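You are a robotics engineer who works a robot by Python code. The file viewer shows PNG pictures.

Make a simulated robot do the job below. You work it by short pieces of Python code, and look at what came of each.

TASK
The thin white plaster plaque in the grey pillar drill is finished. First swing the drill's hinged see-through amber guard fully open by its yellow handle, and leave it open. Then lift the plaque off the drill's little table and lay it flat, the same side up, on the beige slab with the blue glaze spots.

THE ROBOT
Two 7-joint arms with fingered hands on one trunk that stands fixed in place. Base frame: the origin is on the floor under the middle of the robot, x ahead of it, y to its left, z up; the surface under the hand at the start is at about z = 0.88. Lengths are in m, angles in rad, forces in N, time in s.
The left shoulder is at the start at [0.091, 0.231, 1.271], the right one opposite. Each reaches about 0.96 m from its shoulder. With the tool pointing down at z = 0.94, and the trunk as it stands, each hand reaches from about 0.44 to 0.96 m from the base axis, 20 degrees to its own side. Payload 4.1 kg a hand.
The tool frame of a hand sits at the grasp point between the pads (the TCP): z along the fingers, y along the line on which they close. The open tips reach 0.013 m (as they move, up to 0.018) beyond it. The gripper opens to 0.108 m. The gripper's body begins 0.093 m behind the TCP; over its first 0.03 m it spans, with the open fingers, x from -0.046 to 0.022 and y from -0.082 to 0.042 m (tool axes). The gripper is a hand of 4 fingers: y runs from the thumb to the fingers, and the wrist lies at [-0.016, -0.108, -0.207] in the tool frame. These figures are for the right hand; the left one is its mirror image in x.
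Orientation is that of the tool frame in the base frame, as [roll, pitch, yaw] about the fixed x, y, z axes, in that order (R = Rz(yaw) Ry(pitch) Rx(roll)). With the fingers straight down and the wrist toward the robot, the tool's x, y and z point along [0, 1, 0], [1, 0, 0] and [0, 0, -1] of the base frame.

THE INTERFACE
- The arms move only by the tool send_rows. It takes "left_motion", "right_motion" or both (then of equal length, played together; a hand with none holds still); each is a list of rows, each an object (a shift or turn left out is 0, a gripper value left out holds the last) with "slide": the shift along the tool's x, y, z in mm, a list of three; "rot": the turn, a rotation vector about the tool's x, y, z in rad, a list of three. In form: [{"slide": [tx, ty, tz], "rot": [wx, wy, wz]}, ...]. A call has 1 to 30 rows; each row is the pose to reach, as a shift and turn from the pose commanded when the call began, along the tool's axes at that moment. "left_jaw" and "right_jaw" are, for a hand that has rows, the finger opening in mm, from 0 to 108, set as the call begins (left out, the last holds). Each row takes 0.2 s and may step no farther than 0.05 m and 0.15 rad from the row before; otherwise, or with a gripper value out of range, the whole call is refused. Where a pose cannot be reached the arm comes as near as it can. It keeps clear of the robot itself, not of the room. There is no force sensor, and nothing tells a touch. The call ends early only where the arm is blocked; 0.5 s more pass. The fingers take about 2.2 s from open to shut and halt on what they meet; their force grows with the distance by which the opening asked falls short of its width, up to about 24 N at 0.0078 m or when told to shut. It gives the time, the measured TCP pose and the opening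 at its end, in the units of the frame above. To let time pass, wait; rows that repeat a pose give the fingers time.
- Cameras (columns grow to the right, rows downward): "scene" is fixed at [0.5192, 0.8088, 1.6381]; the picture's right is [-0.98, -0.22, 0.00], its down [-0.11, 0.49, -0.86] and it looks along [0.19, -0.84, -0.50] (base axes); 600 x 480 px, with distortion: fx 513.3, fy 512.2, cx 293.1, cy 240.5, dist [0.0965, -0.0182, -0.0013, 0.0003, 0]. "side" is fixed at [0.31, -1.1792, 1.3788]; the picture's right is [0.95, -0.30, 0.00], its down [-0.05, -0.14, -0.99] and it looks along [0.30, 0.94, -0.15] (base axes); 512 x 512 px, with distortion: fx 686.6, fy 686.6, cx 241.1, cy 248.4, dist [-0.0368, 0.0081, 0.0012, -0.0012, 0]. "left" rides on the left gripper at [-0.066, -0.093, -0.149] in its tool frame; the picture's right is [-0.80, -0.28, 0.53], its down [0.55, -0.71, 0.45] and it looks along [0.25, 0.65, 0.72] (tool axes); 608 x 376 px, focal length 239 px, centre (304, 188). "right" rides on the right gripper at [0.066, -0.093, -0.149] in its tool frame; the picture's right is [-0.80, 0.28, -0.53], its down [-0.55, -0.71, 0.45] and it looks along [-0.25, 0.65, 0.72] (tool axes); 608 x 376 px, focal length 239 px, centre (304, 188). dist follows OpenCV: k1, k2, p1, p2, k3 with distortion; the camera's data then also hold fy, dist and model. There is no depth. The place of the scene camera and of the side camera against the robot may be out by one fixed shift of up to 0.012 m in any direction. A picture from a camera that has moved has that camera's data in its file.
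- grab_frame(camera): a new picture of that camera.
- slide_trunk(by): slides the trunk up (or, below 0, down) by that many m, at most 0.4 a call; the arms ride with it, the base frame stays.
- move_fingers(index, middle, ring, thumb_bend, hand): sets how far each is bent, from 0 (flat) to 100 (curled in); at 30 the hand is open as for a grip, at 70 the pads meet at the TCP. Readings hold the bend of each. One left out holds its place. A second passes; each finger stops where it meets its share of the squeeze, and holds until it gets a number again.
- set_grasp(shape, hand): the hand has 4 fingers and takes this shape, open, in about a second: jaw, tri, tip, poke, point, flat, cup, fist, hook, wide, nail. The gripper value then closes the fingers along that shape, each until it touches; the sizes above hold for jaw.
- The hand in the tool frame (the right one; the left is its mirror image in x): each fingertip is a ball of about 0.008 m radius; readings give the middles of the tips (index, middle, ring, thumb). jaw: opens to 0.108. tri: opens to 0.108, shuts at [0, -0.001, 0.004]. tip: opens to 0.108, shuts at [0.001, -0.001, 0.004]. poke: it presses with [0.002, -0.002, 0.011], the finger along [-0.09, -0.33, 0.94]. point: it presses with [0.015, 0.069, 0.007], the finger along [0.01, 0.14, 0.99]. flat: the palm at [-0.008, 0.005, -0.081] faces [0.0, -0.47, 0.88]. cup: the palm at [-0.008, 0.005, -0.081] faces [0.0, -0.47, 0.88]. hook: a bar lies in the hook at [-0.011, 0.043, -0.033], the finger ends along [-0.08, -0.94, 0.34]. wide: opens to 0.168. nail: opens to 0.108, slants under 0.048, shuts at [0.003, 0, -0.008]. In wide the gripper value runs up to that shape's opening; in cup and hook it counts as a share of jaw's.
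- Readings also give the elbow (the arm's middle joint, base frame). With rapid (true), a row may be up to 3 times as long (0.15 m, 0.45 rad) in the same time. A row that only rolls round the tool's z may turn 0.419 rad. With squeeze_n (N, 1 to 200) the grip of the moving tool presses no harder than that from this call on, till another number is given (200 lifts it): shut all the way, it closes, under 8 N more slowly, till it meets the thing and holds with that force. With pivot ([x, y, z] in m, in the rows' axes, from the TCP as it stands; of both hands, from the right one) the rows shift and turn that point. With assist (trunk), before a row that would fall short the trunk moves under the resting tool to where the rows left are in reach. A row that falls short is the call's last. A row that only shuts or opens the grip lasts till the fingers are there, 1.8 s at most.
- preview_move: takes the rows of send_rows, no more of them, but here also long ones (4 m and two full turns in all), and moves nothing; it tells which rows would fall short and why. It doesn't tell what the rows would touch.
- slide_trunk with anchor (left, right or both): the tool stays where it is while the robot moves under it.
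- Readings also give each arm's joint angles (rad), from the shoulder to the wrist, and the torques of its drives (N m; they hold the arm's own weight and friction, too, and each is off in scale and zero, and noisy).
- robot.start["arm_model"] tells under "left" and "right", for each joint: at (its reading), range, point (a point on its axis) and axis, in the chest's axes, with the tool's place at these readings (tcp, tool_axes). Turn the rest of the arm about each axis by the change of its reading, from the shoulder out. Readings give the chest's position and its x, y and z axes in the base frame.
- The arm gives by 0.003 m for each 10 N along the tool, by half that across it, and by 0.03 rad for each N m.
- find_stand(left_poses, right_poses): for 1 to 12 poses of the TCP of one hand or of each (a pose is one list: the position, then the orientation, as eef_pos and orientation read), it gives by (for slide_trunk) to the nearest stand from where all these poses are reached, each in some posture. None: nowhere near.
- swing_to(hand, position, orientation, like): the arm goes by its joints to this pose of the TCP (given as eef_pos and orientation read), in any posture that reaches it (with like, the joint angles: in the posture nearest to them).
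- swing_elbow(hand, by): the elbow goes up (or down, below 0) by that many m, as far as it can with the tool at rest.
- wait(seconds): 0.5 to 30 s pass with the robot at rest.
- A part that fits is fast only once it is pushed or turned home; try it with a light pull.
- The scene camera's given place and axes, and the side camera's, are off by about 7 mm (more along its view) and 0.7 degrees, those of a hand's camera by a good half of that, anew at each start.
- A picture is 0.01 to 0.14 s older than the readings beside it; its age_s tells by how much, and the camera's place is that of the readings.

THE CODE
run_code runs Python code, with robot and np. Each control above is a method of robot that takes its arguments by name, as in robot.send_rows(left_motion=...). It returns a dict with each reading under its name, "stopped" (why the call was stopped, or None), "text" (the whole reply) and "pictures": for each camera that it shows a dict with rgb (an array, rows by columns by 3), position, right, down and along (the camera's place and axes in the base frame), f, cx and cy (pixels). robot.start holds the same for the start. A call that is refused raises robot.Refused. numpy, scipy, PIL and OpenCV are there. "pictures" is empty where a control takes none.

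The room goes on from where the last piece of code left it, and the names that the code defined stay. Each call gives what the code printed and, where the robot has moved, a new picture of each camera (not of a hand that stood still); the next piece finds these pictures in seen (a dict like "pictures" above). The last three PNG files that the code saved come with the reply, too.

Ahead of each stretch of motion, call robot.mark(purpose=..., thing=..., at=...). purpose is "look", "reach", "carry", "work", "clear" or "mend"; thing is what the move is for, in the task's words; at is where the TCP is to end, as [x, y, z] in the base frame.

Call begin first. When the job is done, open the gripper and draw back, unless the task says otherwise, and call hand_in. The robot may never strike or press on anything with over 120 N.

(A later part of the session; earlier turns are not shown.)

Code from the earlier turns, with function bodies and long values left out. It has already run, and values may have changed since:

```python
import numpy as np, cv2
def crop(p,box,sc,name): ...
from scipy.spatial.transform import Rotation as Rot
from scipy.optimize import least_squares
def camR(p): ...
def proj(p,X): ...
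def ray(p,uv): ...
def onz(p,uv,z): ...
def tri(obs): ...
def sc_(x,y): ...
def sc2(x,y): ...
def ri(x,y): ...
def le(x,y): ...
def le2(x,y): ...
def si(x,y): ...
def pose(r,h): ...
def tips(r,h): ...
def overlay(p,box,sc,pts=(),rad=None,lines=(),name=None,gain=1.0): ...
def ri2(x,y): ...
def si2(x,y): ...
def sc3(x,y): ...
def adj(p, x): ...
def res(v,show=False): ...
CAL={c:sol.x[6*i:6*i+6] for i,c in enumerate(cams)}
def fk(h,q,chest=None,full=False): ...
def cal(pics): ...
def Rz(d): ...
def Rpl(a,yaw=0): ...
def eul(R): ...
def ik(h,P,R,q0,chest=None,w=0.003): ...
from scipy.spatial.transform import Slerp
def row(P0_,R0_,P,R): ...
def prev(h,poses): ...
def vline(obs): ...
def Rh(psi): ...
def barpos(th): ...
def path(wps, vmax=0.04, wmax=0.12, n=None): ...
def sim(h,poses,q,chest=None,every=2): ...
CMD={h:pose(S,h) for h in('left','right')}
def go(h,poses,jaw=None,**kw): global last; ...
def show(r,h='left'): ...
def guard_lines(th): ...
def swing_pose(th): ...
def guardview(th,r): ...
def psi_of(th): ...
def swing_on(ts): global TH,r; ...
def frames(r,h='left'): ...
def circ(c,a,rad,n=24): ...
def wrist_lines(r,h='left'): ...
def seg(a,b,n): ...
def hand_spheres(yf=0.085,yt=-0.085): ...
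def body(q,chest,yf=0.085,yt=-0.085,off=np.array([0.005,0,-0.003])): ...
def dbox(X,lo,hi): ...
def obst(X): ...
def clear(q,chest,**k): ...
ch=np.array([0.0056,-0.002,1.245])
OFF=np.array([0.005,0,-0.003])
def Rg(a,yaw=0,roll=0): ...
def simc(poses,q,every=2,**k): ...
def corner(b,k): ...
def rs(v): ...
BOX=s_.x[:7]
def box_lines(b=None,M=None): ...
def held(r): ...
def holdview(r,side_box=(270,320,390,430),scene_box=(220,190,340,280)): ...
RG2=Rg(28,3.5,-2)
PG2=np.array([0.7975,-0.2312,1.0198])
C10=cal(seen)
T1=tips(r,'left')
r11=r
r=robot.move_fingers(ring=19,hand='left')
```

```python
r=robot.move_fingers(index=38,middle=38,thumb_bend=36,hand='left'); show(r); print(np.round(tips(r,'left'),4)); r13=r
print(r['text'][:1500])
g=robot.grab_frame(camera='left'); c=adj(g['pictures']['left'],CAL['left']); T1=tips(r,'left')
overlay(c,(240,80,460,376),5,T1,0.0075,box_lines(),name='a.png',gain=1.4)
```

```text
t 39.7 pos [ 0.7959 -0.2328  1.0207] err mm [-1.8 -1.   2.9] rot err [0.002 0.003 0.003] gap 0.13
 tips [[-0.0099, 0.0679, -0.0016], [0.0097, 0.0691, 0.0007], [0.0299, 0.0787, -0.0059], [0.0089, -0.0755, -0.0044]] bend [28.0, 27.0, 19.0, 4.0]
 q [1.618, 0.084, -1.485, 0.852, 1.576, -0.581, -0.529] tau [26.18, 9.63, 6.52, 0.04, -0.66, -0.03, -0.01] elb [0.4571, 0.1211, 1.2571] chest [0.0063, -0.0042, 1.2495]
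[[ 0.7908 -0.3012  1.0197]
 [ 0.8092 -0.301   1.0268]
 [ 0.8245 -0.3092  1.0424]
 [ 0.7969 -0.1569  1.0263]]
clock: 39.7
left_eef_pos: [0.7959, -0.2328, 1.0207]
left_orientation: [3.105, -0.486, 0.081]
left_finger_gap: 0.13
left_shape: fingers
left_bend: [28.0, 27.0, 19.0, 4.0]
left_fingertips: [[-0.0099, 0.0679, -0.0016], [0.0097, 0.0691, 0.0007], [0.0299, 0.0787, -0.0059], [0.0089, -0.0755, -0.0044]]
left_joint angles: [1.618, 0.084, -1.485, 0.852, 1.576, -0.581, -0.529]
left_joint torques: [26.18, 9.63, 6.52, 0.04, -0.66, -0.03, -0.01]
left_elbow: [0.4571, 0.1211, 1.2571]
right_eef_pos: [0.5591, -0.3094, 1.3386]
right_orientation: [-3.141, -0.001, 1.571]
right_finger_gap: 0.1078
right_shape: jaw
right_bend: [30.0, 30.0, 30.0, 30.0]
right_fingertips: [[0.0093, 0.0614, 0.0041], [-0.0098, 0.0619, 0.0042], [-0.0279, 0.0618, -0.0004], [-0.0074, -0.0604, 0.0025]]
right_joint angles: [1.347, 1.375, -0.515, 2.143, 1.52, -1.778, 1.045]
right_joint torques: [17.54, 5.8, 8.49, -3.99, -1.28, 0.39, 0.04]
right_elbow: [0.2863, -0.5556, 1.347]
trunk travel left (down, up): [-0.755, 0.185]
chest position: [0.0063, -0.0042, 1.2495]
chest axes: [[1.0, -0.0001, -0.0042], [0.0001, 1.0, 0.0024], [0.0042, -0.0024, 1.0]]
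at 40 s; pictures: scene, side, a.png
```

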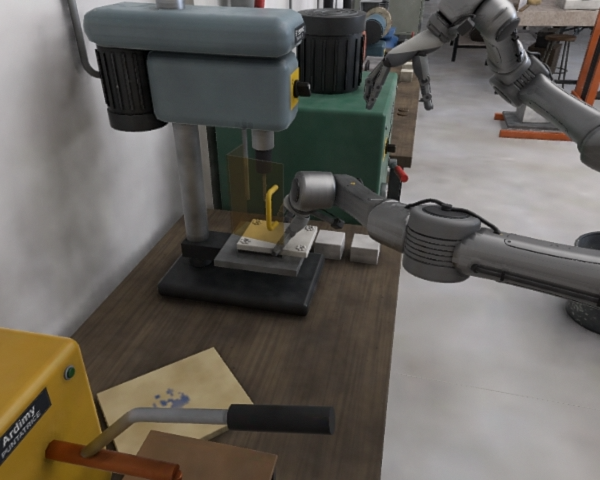

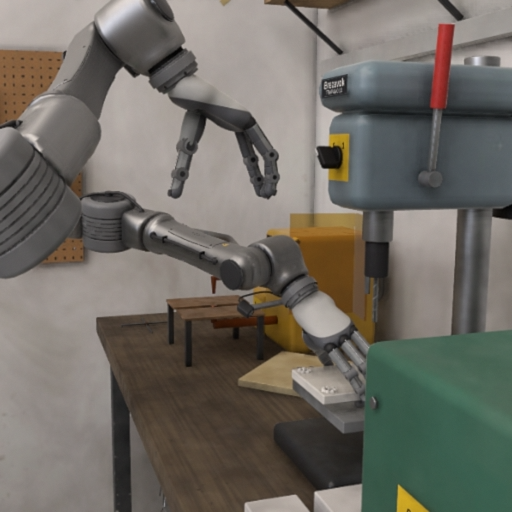

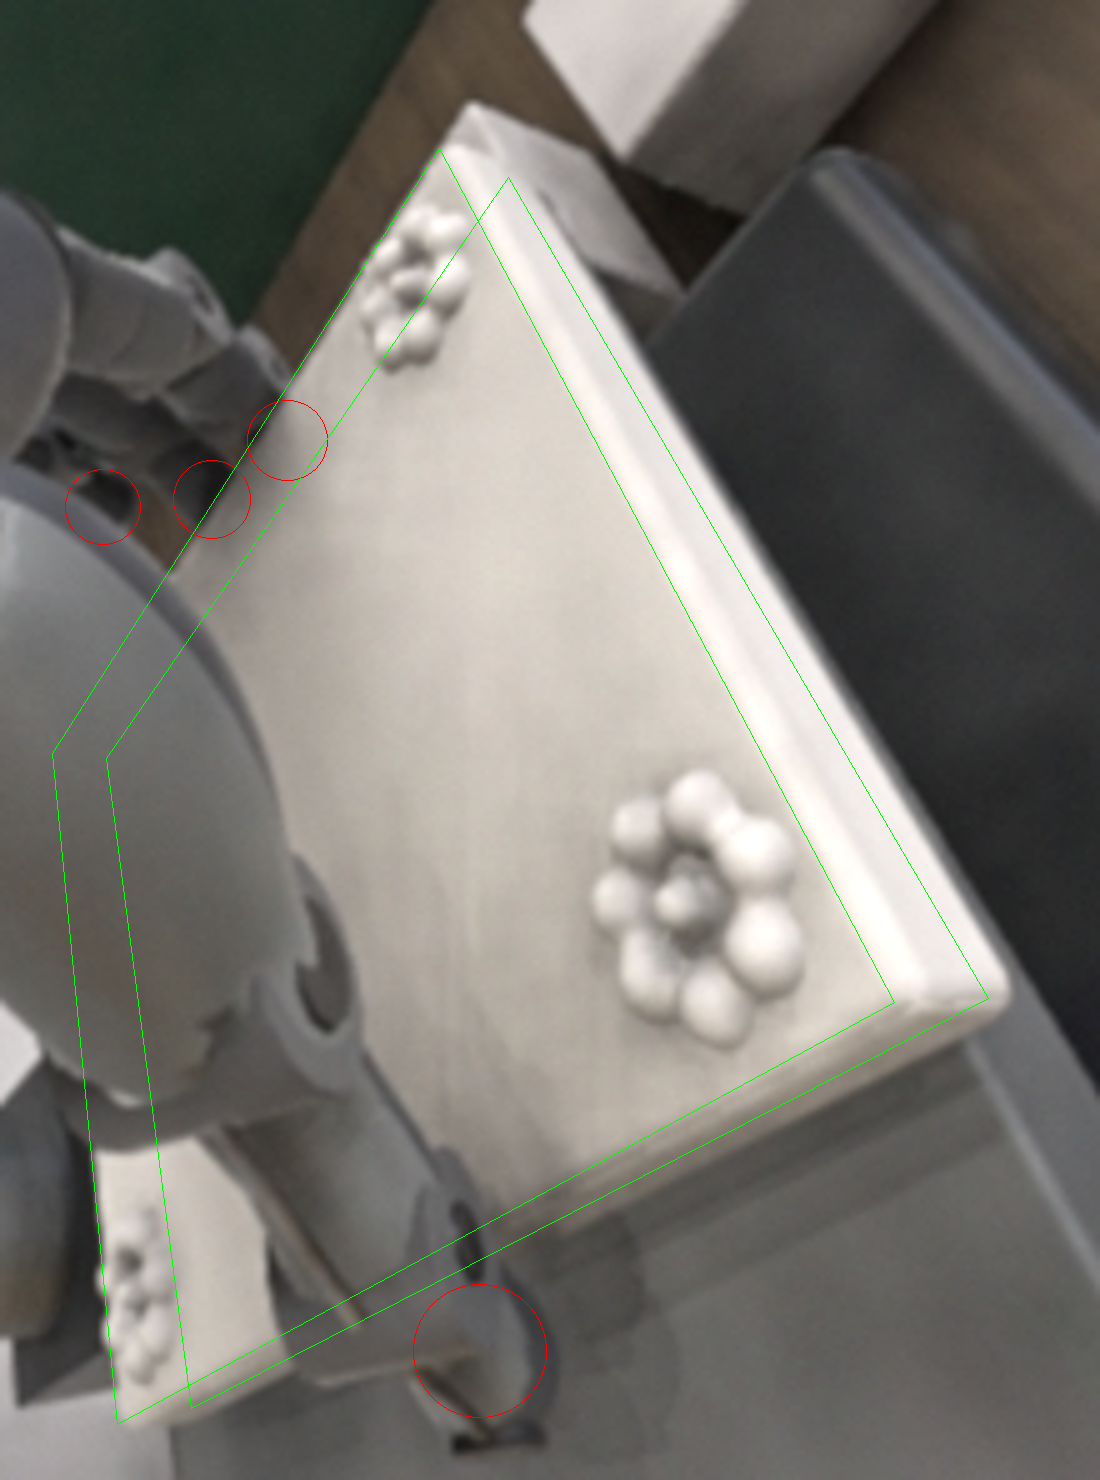

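```python
Pg0,Rg0=pose(r13,'left'); BOX0=BOX.copy()
def held(r):
    P,R=pose(r,'left'); return lambda X: P+R@Rg0.T@(X+[-0.001,0.0003,0]-Pg0)
p=CMD['left'][0]; d=np.array([-0.002,0,0.010])
robot.mark(purpose='carry',thing='the white plaster plaque',at=(p+d).tolist())
r=go('left',[(p+d*s,RG2) for s in (0.05,0.15,0.32,0.52,0.73,0.9,1.0)]); r14=r
print(np.round(tips(r,'left'),4))
C14=holdview(r)
```

```text
t 41.6 pos [ 0.7936 -0.2318  1.0293] err mm [-2.1 -0.   1.5] rot err [0.006 0.005 0.001] gap 0.1246
 tips [[-0.0097, 0.0638, 0.0008], [0.0092, 0.0655, 0.0022], [0.0299, 0.0787, -0.0059], [0.0084, -0.0739, -0.0032]] bend [31.0, 29.0, 19.0, 16.0]
 q [1.632, 0.101, -1.485, 0.881, 1.567, -0.593, -0.506] tau [28.78, 10.03, 8.67, -1.93, -0.68, 0.52, -0.06] elb [0.4596, 0.1229, 1.2628] chest [0.0063, -0.0045, 1.2496]
[[ 0.7894 -0.2961  1.0259]
 [ 0.8068 -0.2965  1.0335]
 [ 0.8221 -0.3083  1.0507]
 [ 0.795  -0.1575  1.0339]]
at 42 s; pictures: scene, left, side, a.png, b.png, c.png
```

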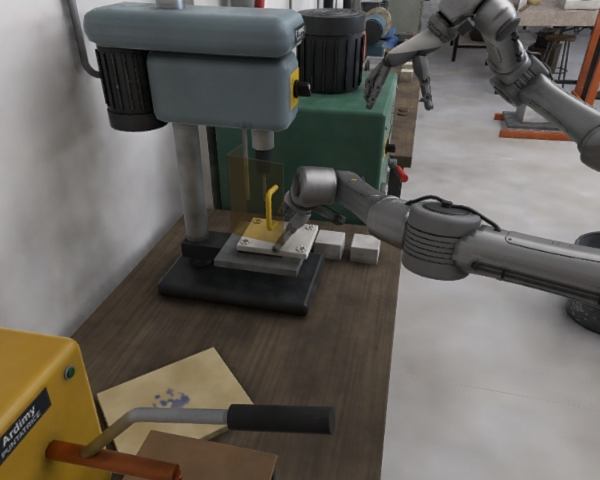

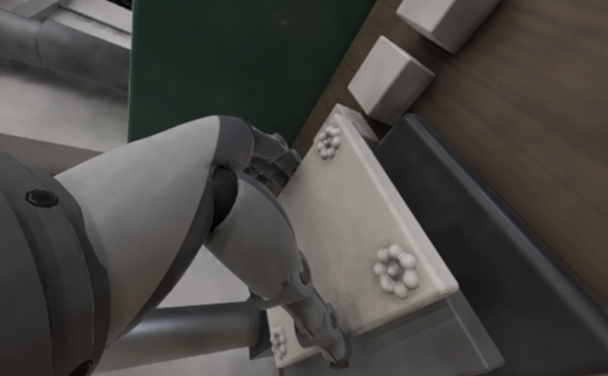

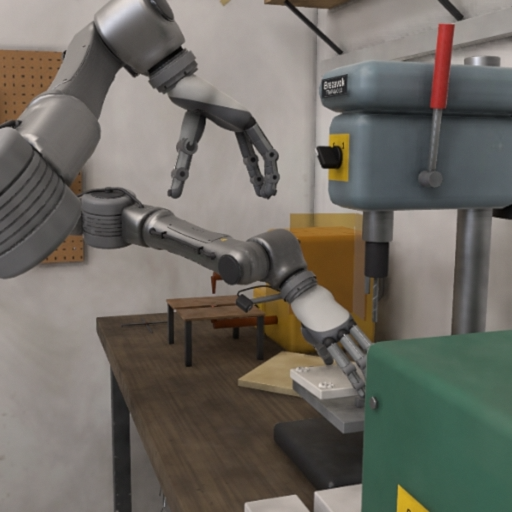

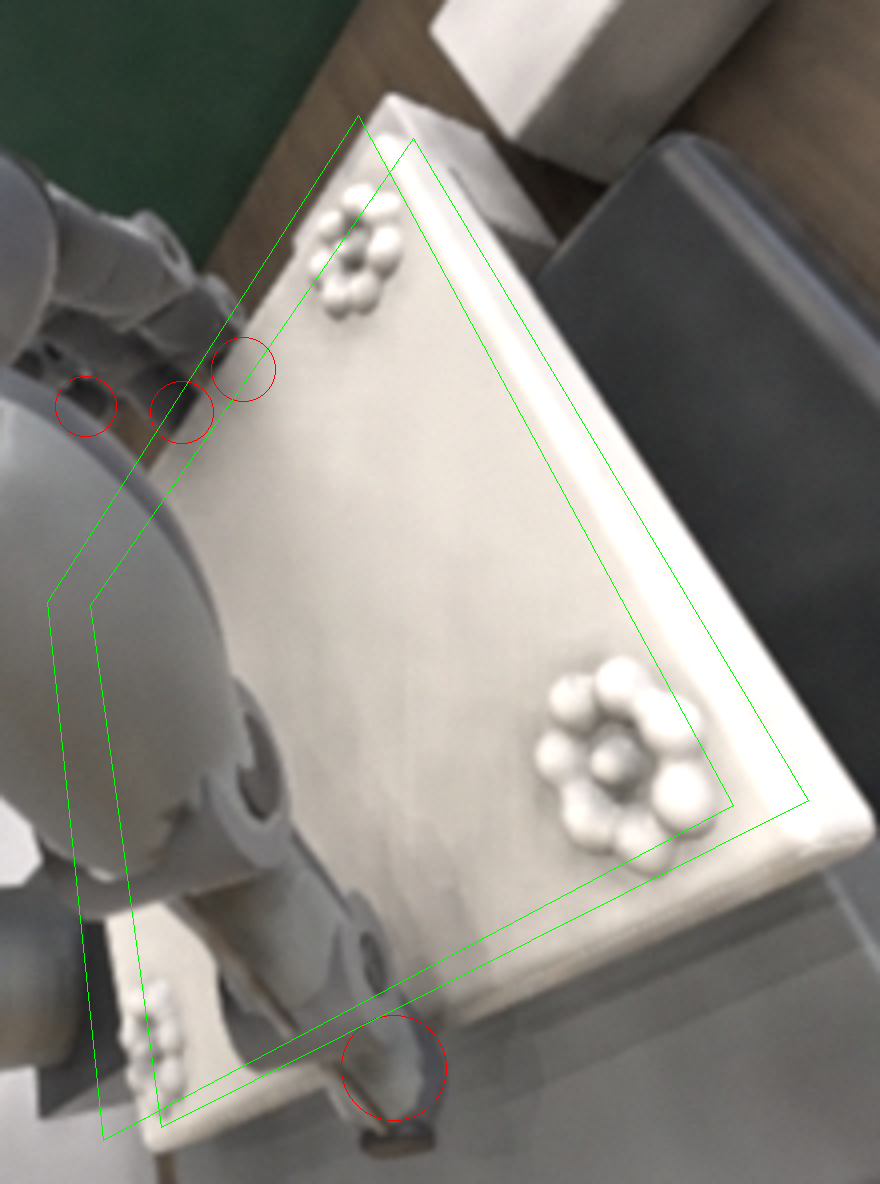

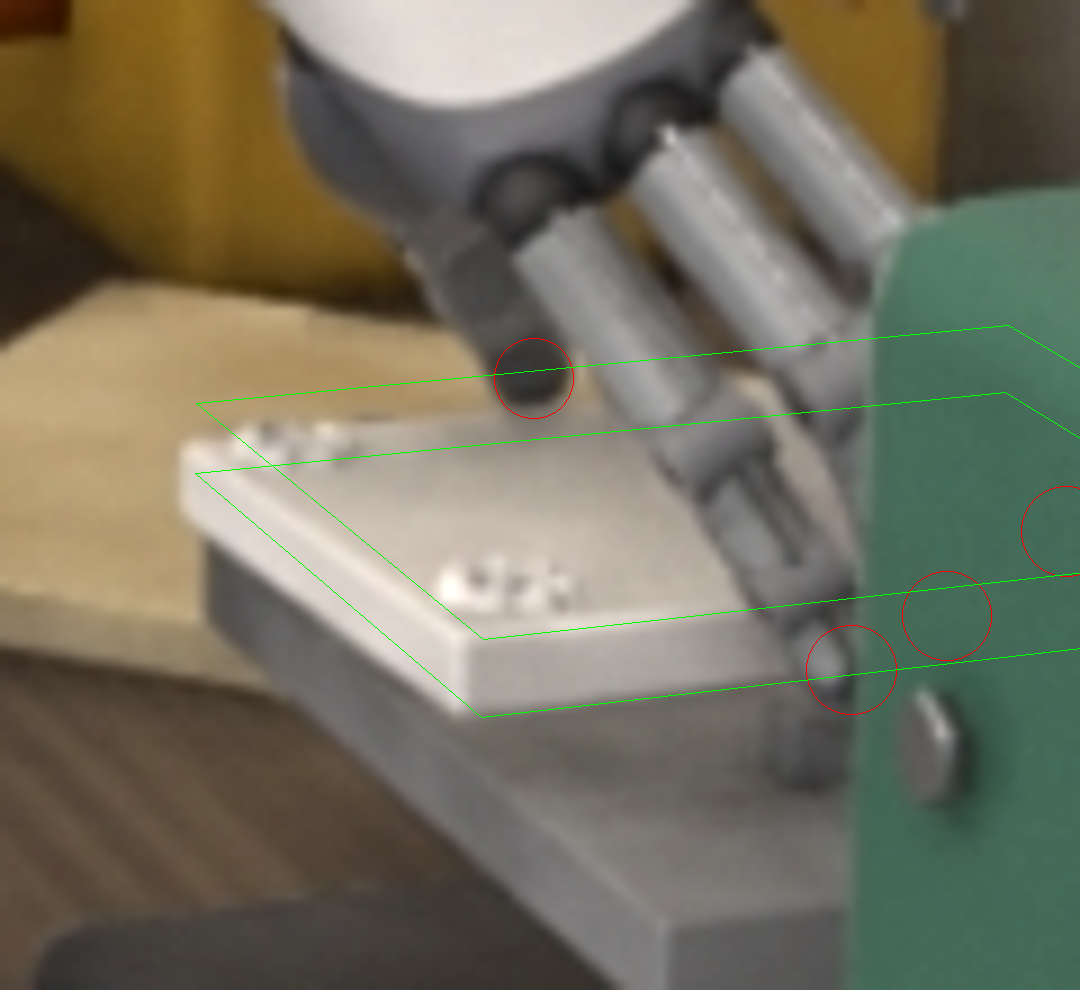

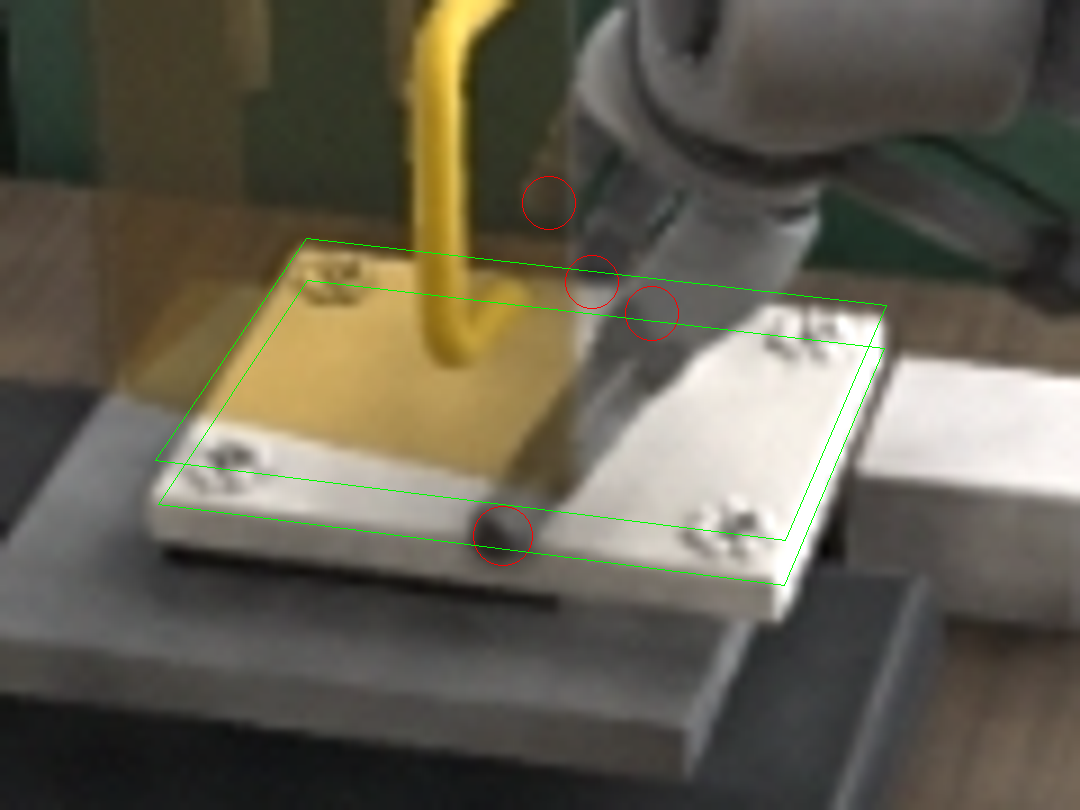

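```python
p,R=CMD['left']; th=p+R@np.array(r14['left_fingertips'][3])
Rr=Rot.from_euler('x',2.6,degrees=True).as_matrix()
Pd=th+Rr@(p-th)+[0,0,-0.003]; Rd=Rr@R
Rh_=Slerp([0,1],Rot.from_matrix([R,Rd]))(0.5).as_matrix()
robot.mark(purpose='mend',thing='the white plaster plaque',at=Pd.tolist())
r=go('left',[((p+Pd)/2,Rh_),(Pd,Rd)]); print(np.round(tips(r,'left'),4))
try:
    r=go('left',[(Pd,Rd)],jaw=143)
except robot.Refused as e:
    print('refused',e)
print(r['left_shape'],np.round(tips(r,'left'),4))
C15=cal(r['pictures']) if r['pictures'] else None
g={c:adj(robot.grab_frame(camera=c)['pictures'][c],CAL[c]) for c in('left','scene','side')}; T1=tips(r,'left'); r15=r
overlay(g['left'],(240,80,480,376),5,T1,0.0075,box_lines(),name='a.png',gain=1.3)
overlay(g['scene'],(225,195,335,275),12,T1,0.0075,box_lines(),name='b.png',gain=1.5)
overlay(g['side'],(280,330,390,430),10,T1,0.0075,box_lines(),name='c.png',gain=1.2)
```

```text
t 42.5 pos [ 0.793  -0.233   1.0265] err mm [-2.7 -1.5  5.1] rot err [ 0.006 -0.001 -0.003] gap 0.1245
 tips [[-0.0096, 0.0608, 0.0008], [0.0091, 0.0626, 0.0031], [0.0299, 0.0787, -0.0059], [0.0082, -0.0759, -0.0037]] bend [31.0, 30.0, 19.0, 19.0]
 q [1.639, 0.066, -1.485, 0.831, 1.576, -0.632, -0.543] tau [23.16, 11.19, 6.48, -0.91, -0.23, -0.56, 0.01] elb [0.458, 0.1086, 1.2618] chest [0.0048, -0.0029, 1.2491]
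[[ 0.7884 -0.2941  1.0203]
 [ 0.8061 -0.295   1.0271]
 [ 0.8211 -0.3105  1.0446]
 [ 0.7941 -0.157   1.0349]]
t 44.0 pos [ 0.7941 -0.2309  1.0223] err mm [-1.6  0.6  0.9] rot err [ 0.002  0.001 -0.001] gap 0.145
 tips [[-0.0088, 0.08, -0.0085], [0.0099, 0.0791, -0.007], [0.0278, 0.081, -0.0116], [0.01, -0.0807, -0.0066]] bend [21.0, 21.0, 19.0, 1.0]
 q [1.634, 0.072, -1.492, 0.841, 1.567, -0.621, -0.527] tau [28.99, 9.94, 8.44, -0.18, -0.86, 0.76, -0.11] elb [0.4597, 0.1115, 1.2612] chest [0.0063, -0.0027, 1.249]
wide [[ 0.7871 -0.3115  1.0246]
 [ 0.8043 -0.3097  1.0321]
 [ 0.818  -0.3109  1.0446]
 [ 0.795  -0.1501  1.0339]]
at 44 s; pictures: scene, left, side, a.png, b.png, c.png
```

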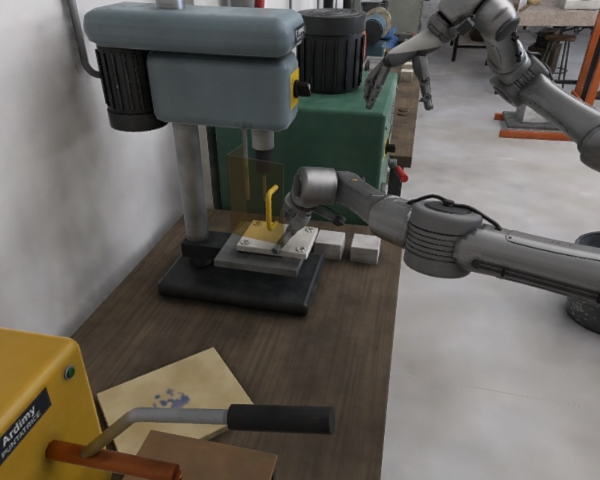

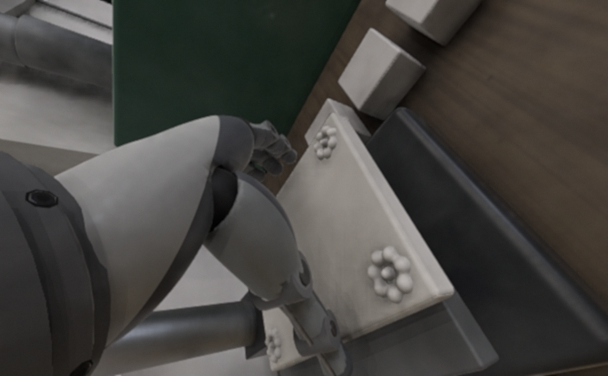

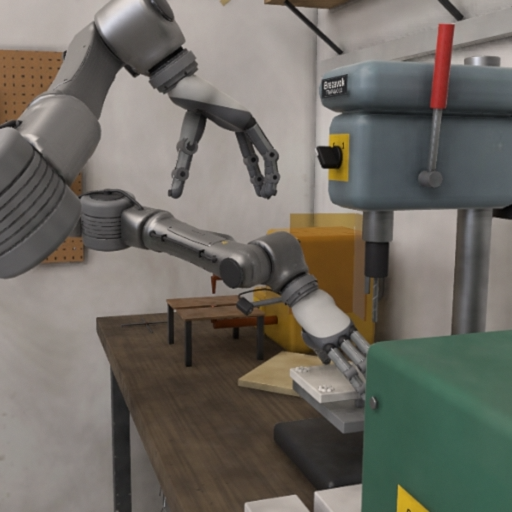

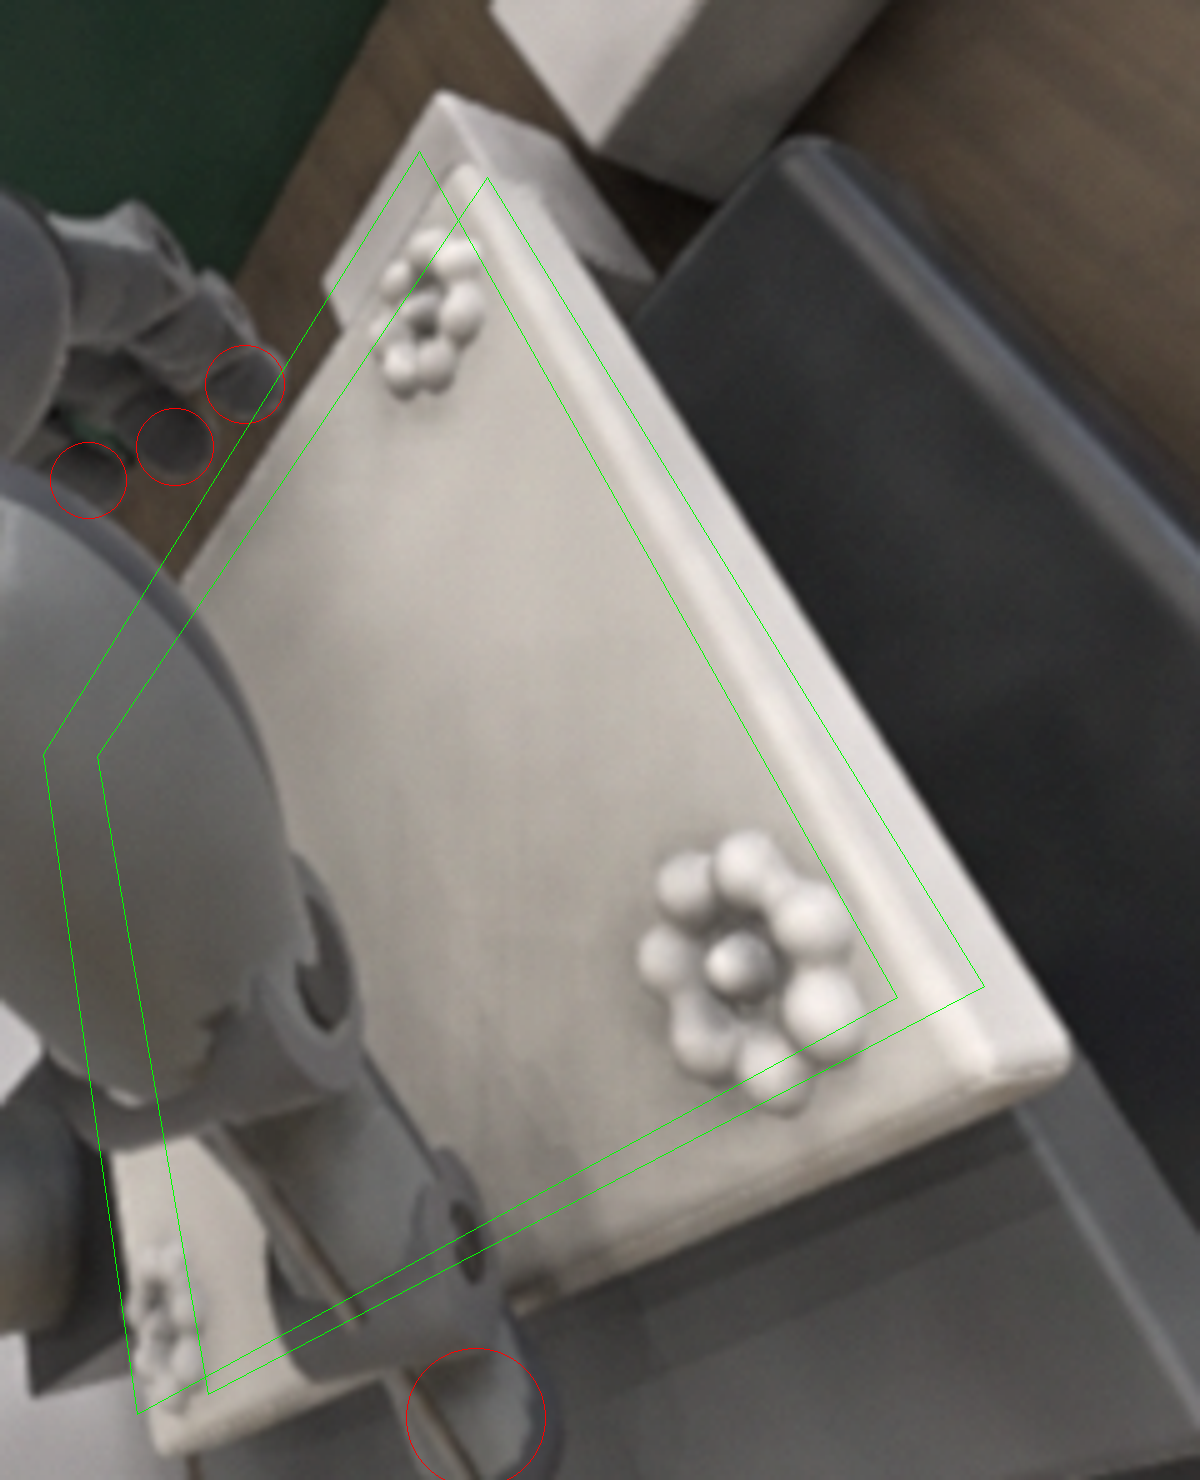

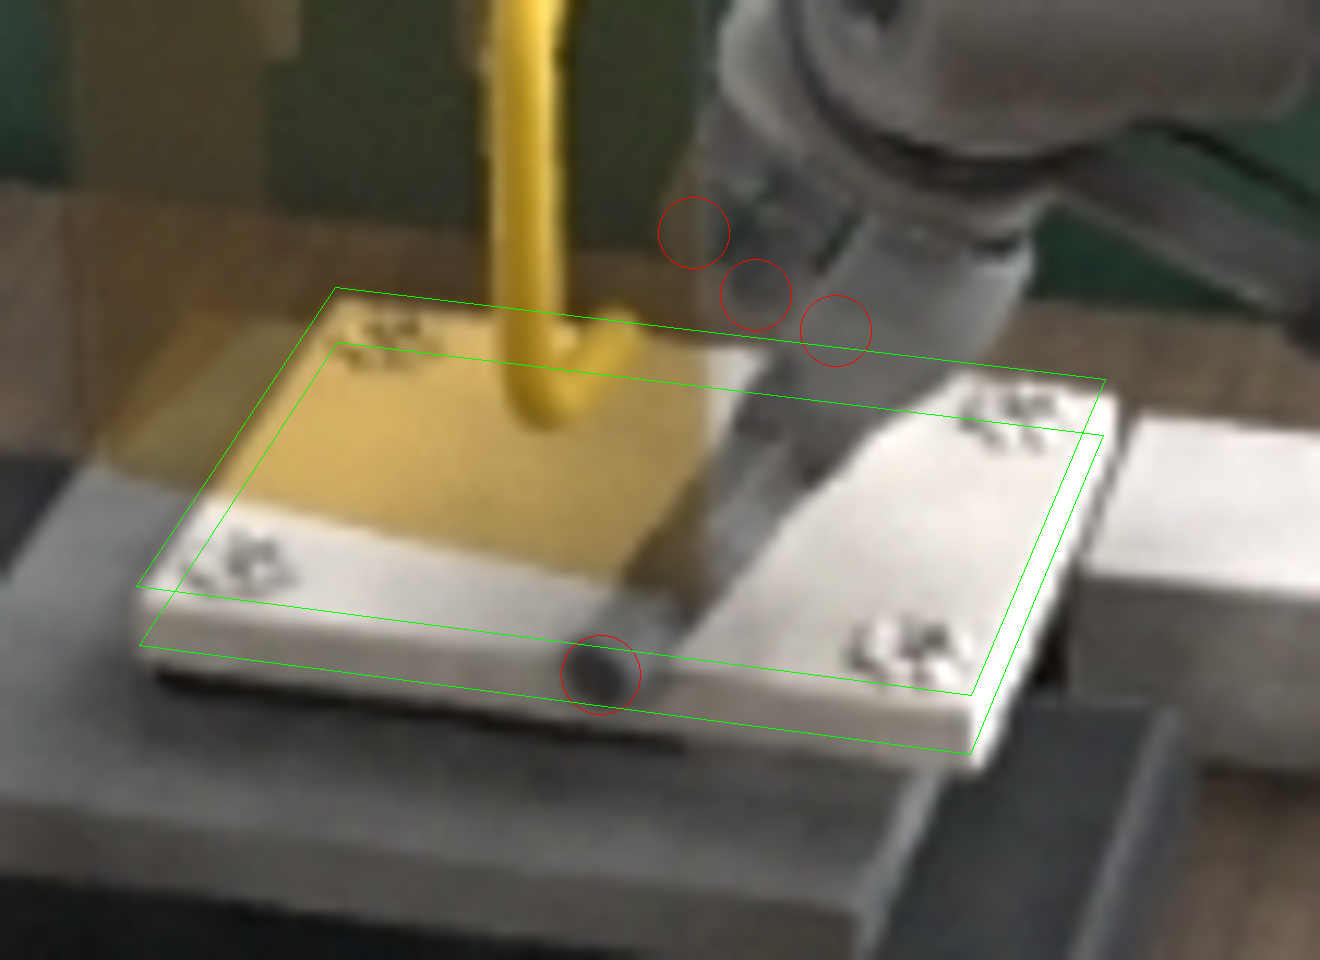

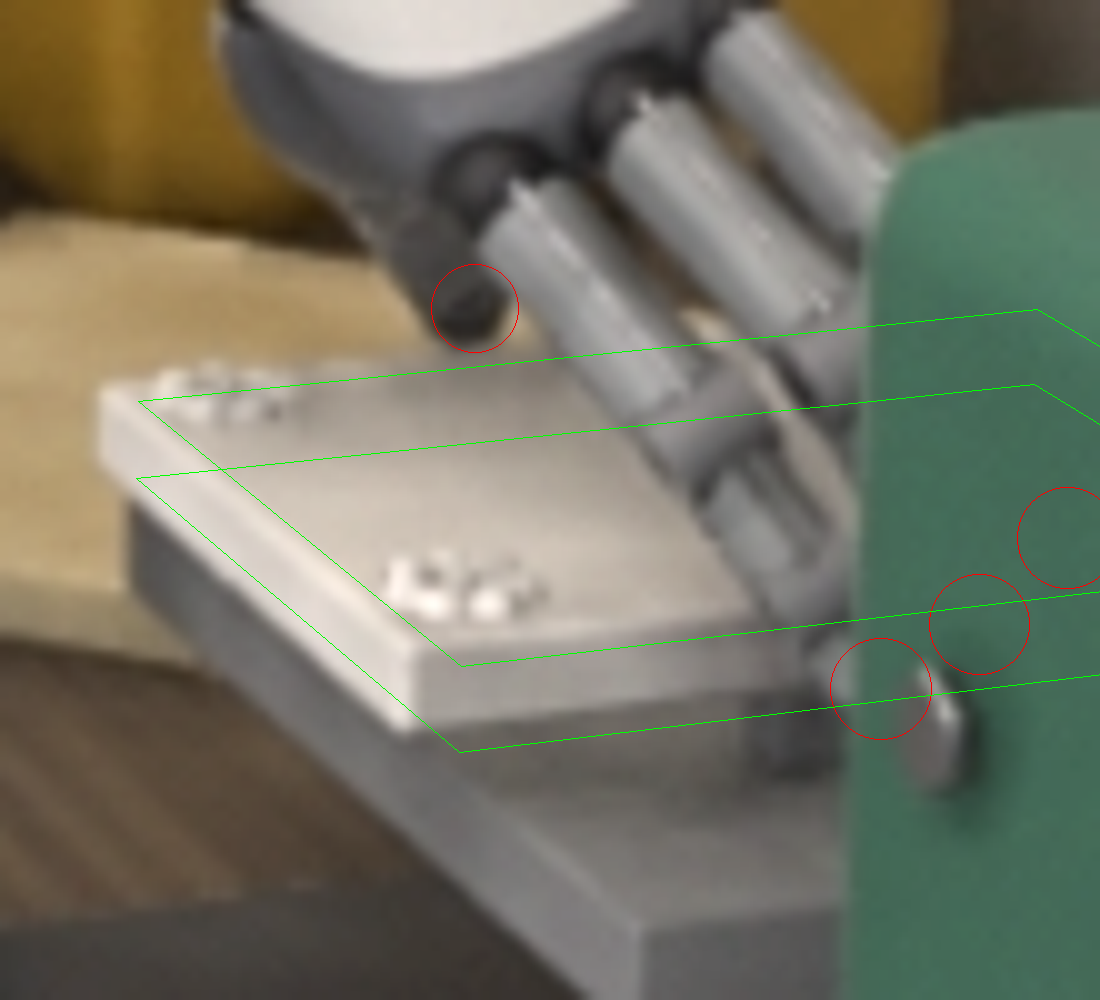

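```python
def fit_plaque(obs,b0):
    def f(v):
        b=b0.copy(); b[0],b[1],b[6]=v; r_=[]
        for c,o,s,d in obs:
            for k,uv in d.items(): r_+=list(proj(c,corner(b,k))[0]-(np.array(o)+np.array(uv)/s))
        return np.array(r_)
    s=least_squares(f,[b0[0],b0[1],b0[6]]); b=b0.copy(); b[0],b[1],b[6]=s.x; print(np.round(s.fun,1)); return b
BOX=fit_plaque([(g['left'],(240,80),5,{'FRt':(462,168),'FLt':(980,1076),'FLb':(1068,1064),'BLt':(162,1450)}),
 (g['side'],(280,330),10,{'FLt':(105,388),'FRt':(412,645),'FRb':(410,732)}),
 (g['scene'],(225,195),12,{'FRt':(1115,397),'FLt':(972,715),'BLt':(135,603),'BRt':(345,300)})],BOX0); print(BOX)
overlay(g['left'],(240,80,480,376),4,T1,0.0075,box_lines(),name='a.png',gain=1.3)
T11=np.array(r11['left_fingertips']); qn=np.array(r15['left_joint angles'])
for a,yaw,roll,dx in((28,3.5,-2,-0.013),(29,4,-2,-0.013),(30,4,-2,-0.012),(30,4,-2.5,-0.012),(28,4,-2,-0.016)):
    R=Rg(a,yaw+BOX[6],roll); t=T11@R.T; P=np.array([BOX[0]+dx,BOX[1]+0.0003,1.0195])
    q,e=ik('left',P-OFF,R,qn,ch); c=clear(q,ch,yf=0.08,yt=-0.08)
    print(a,yaw,roll,np.round(P,4),'x',np.round((P+t)[:,0],3),'h',np.round((P+t)[:,2]*1000-1016,1),np.round(q,2),{k:c[k] for k in('guard','head','bit')})
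```

```text
[-2.  -2.2  0.2  0.8 -0.1 -0.2 -2.3  1.  -0.1  0.   0.1  0.6  0.1  0.5
  0.3  0.2  0.5  0.3  0.4  0.1  0.1  0.3]
[ 0.80627878 -0.22447713  0.16748798  0.1289368   1.02942166  0.01340525
 -0.85116391]
28 3.5 -2 [ 0.7933 -0.2242  1.0195] x [0.788 0.804 0.82  0.796] h [ 3.4 11.6 20.7  7.4] [ 1.61  0.12 -1.49  0.92  1.56 -0.58 -0.51] {'guard': (12, 'w6'), 'head': (68, 'w6'), 'bit': (36, 'hand')}
29 4 -2 [ 0.7933 -0.2242  1.0195] x [0.788 0.804 0.82  0.795] h [ 3.3 11.7 21.1  7.5] [ 1.61  0.13 -1.51  0.95  1.51 -0.56 -0.45] {'guard': (14, 'w6'), 'head': (68, 'w6'), 'bit': (37, 'hand')}
30 4 -2 [ 0.7943 -0.2242  1.0195] x [0.789 0.805 0.821 0.796] h [ 3.1 11.9 21.5  7.6] [ 1.61  0.14 -1.52  0.96  1.47 -0.54 -0.42] {'guard': (16, 'w6'), 'head': (69, 'w6'), 'bit': (38, 'hand')}
30 4 -2.5 [ 0.7943 -0.2242  1.0195] x [0.789 0.805 0.821 0.796] h [ 3.8 12.5 22.1  7. ] [ 1.61  0.14 -1.52  0.97  1.46 -0.53 -0.41] {'guard': (14, 'w6'), 'head': (70, 'w6'), 'bit': (38, 'hand')}
28 4 -2 [ 0.7903 -0.2242  1.0195] x [0.785 0.802 0.817 0.792] h [ 3.4 11.6 20.7  7.4] [ 1.62  0.13 -1.5   0.95  1.53 -0.57 -0.46] {'guard': (15, 'w6'), 'head': (67, 'w6'), 'bit': (39, 'hand')}
at 44 s; pictures: a.png
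```

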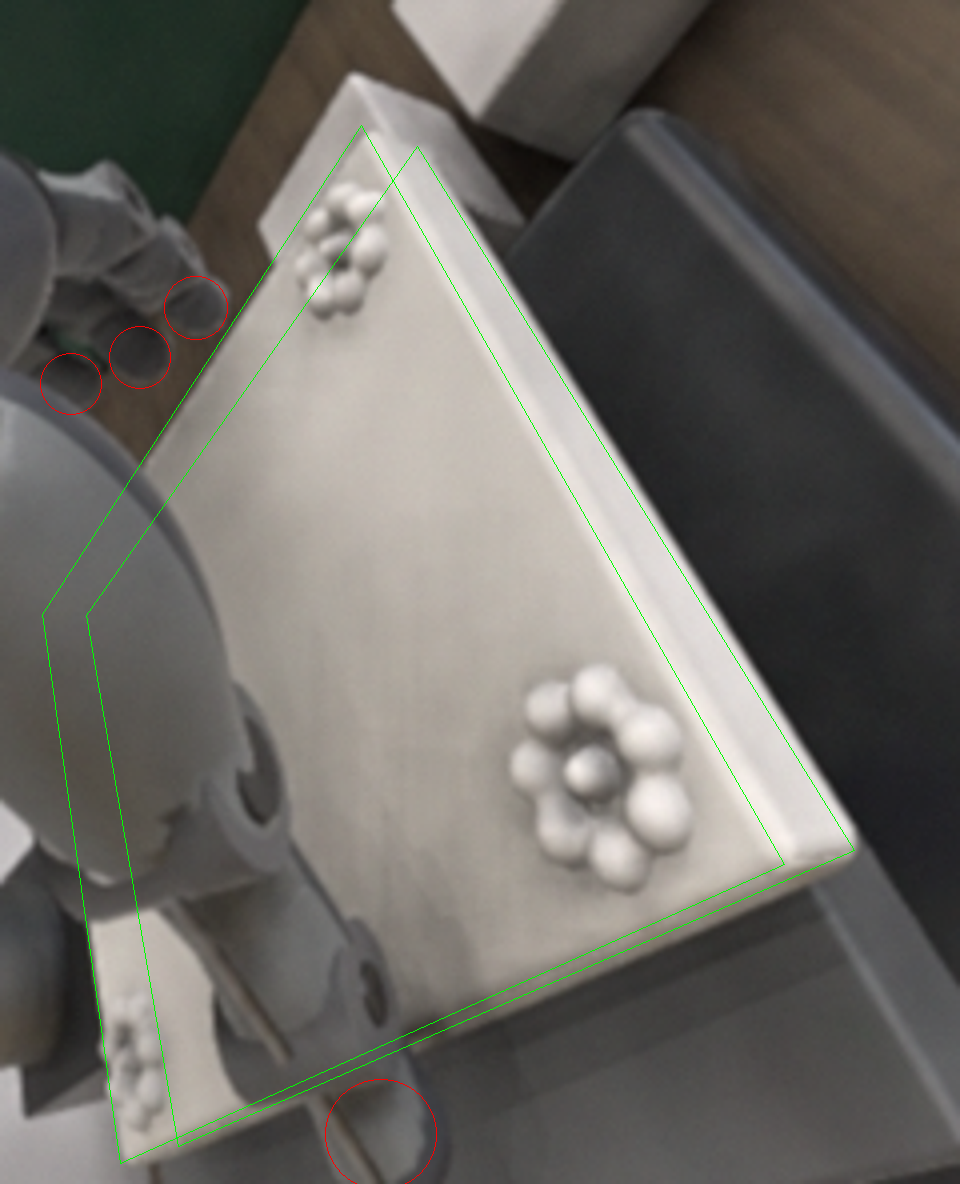

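```python
RG3=Rg(30,3.2,-2); PG3=np.array([0.7943,-0.2234,1.0185]); Pc=PG3-np.array([-0.001,0.0007,0.0010])
p,R=CMD['left']; sl=Slerp([0,1],Rot.from_matrix([R,RG3]))
robot.mark(purpose='mend',thing='the white plaster plaque',at=PG3.tolist())
r=go('left',[(p+(Pc-p)*[0.4,0.55,0.0],sl(0.3).as_matrix()),(p+(Pc-p)*[0.8,0.95,0.55],sl(0.7).as_matrix()),(Pc,RG3)]); print(np.round(tips(r,'left'),4)); r16=r
e=pose(r,'left')[0]-PG3; print(e)
if np.abs(e[1:]).max()<0.0016:
    r=go('left',[CMD['left']],jaw=118,squeeze_n=18); print(np.round(tips(r,'left'),4))
    r=robot.wait(seconds=0.6); show(r); print(np.round(tips(r,'left'),4)); r17=r
```

```text
t 45.2 pos [ 0.7948 -0.2229  1.0193] err mm [-0.5  1.2  1.8] rot err [-0.003  0.003 -0.003] gap 0.1447
 tips [[-0.0088, 0.0786, -0.0077], [0.0099, 0.0791, -0.007], [0.0278, 0.081, -0.0116], [0.0094, -0.0803, -0.0071]] bend [21.0, 21.0, 19.0, 0.0]
 q [1.635, 0.147, -1.567, 0.972, 1.508, -0.508, -0.408] tau [28.6, 10.15, 9.16, -0.92, -0.82, 0.79, -0.16] elb [0.4658, 0.139, 1.263] chest [0.0048, -0.0029, 1.2452]
[[ 0.7875 -0.3019  1.0246]
 [ 0.8041 -0.3011  1.0333]
 [ 0.8174 -0.3018  1.0462]
 [ 0.7951 -0.1421  1.0271]]
[0.0005 0.0005 0.0008]
t 46.7 pos [ 0.7946 -0.2229  1.02  ] err mm [-0.7  1.2  2.5] rot err [-0.001  0.001 -0.005] gap 0.1362
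 tips [[-0.0092, 0.0699, -0.0021], [0.0094, 0.0708, -0.0014], [0.0276, 0.0666, -0.0021], [0.0087, -0.0747, -0.0028]] bend [27.0, 26.0, 27.0, 1.0]
 q [1.635, 0.147, -1.566, 0.97, 1.511, -0.511, -0.414] tau [26.04, 10.48, 7.67, -1.11, -0.77, 0.29, -0.2] elb [0.4622, 0.1393, 1.2657] chest [0.0045, -0.0029, 1.2452]
[[ 0.7892 -0.2932  1.0198]
 [ 0.8057 -0.293   1.0285]
 [ 0.8208 -0.2876  1.038 ]
 [ 0.7969 -0.1478  1.0241]]
t 47.3 pos [ 0.7946 -0.2231  1.02  ] err mm [-0.7  1.   2.5] rot err [-0.001  0.001 -0.005] gap 0.1356
 tips [[-0.0086, 0.0692, -0.0021], [0.0094, 0.0708, -0.0014], [0.0276, 0.0666, -0.0021], [0.0093, -0.0725, -0.0027]] bend [27.0, 26.0, 27.0, 3.0]
 q [1.635, 0.147, -1.566, 0.97, 1.511, -0.511, -0.415] tau [26.77, 10.48, 8.36, -1.86, -0.72, 0.25, 0.01] elb [0.4622, 0.1393, 1.2657] chest [0.0045, -0.003, 1.2452]
[[ 0.7897 -0.2927  1.02  ]
 [ 0.8057 -0.2932  1.0285]
 [ 0.8208 -0.2878  1.038 ]
 [ 0.7976 -0.1501  1.0244]]
at 47 s; pictures: scene, left, side
```

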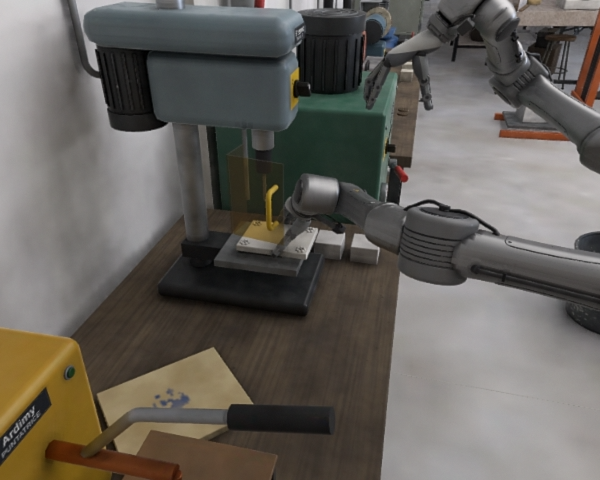

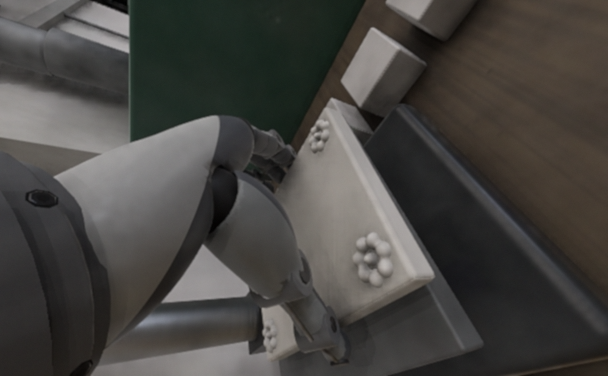

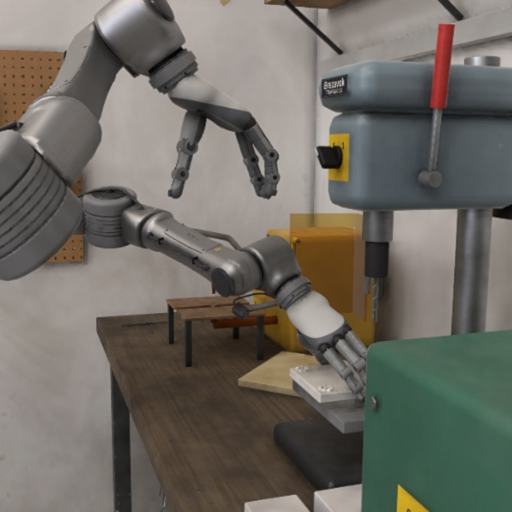

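```python
for i in range(2):
    r=robot.wait(seconds=1.0); show(r); print(np.round(tips(r,'left'),4))
r18=r
g={c:adj(robot.grab_frame(camera=c)['pictures'][c],CAL[c]) for c in('left','scene','side')}; T1=tips(r,'left'); G18=g
overlay(g['left'],(250,250,400,376),8,T1,0.0075,box_lines(),name='a.png',gain=1.5)
overlay(g['scene'],(245,205,325,275),14,T1,0.0075,(),name='b.png',gain=1.6)
```

```text
t 48.3 pos [ 0.7945 -0.2229  1.0204] err mm [-0.8  1.2  2.9] rot err [ 0.001  0.001 -0.001] gap 0.1371
 tips [[-0.0086, 0.0692, -0.0021], [0.0094, 0.0708, -0.0014], [0.0276, 0.0666, -0.0021], [0.0088, -0.0739, -0.0029]] bend [27.0, 26.0, 27.0, 6.0]
 q [1.635, 0.147, -1.566, 0.969, 1.511, -0.515, -0.414] tau [25.72, 10.28, 8.07, -0.75, -0.56, 0.17, -0.03] elb [0.4631, 0.1387, 1.2671] chest [0.0043, -0.0031, 1.2453]
[[ 0.7898 -0.2925  1.0202]
 [ 0.8058 -0.2929  1.0287]
 [ 0.821  -0.2876  1.0382]
 [ 0.7966 -0.1486  1.0248]]
t 49.3 pos [ 0.7935 -0.2229  1.0205] err mm [-1.8  1.2  3. ] rot err [ 0.003  0.001 -0.003] gap 0.1372
 tips [[-0.0092, 0.0696, -0.0008], [0.0097, 0.0701, -0.0008], [0.0276, 0.0666, -0.0021], [0.0086, -0.0746, -0.0041]] bend [28.0, 26.0, 27.0, 12.0]
 q [1.637, 0.145, -1.566, 0.969, 1.513, -0.517, -0.415] tau [25.92, 10.29, 7.1, -1.39, -0.48, 0.04, 0.09] elb [0.4631, 0.1387, 1.2671] chest [0.0051, -0.0017, 1.2441]
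[[ 0.7888 -0.2929  1.0188]
 [ 0.8052 -0.2923  1.0283]
 [ 0.8198 -0.2877  1.0382]
 [ 0.795  -0.1479  1.026 ]]
at 49 s; pictures: scene, side, a.png, b.png
```

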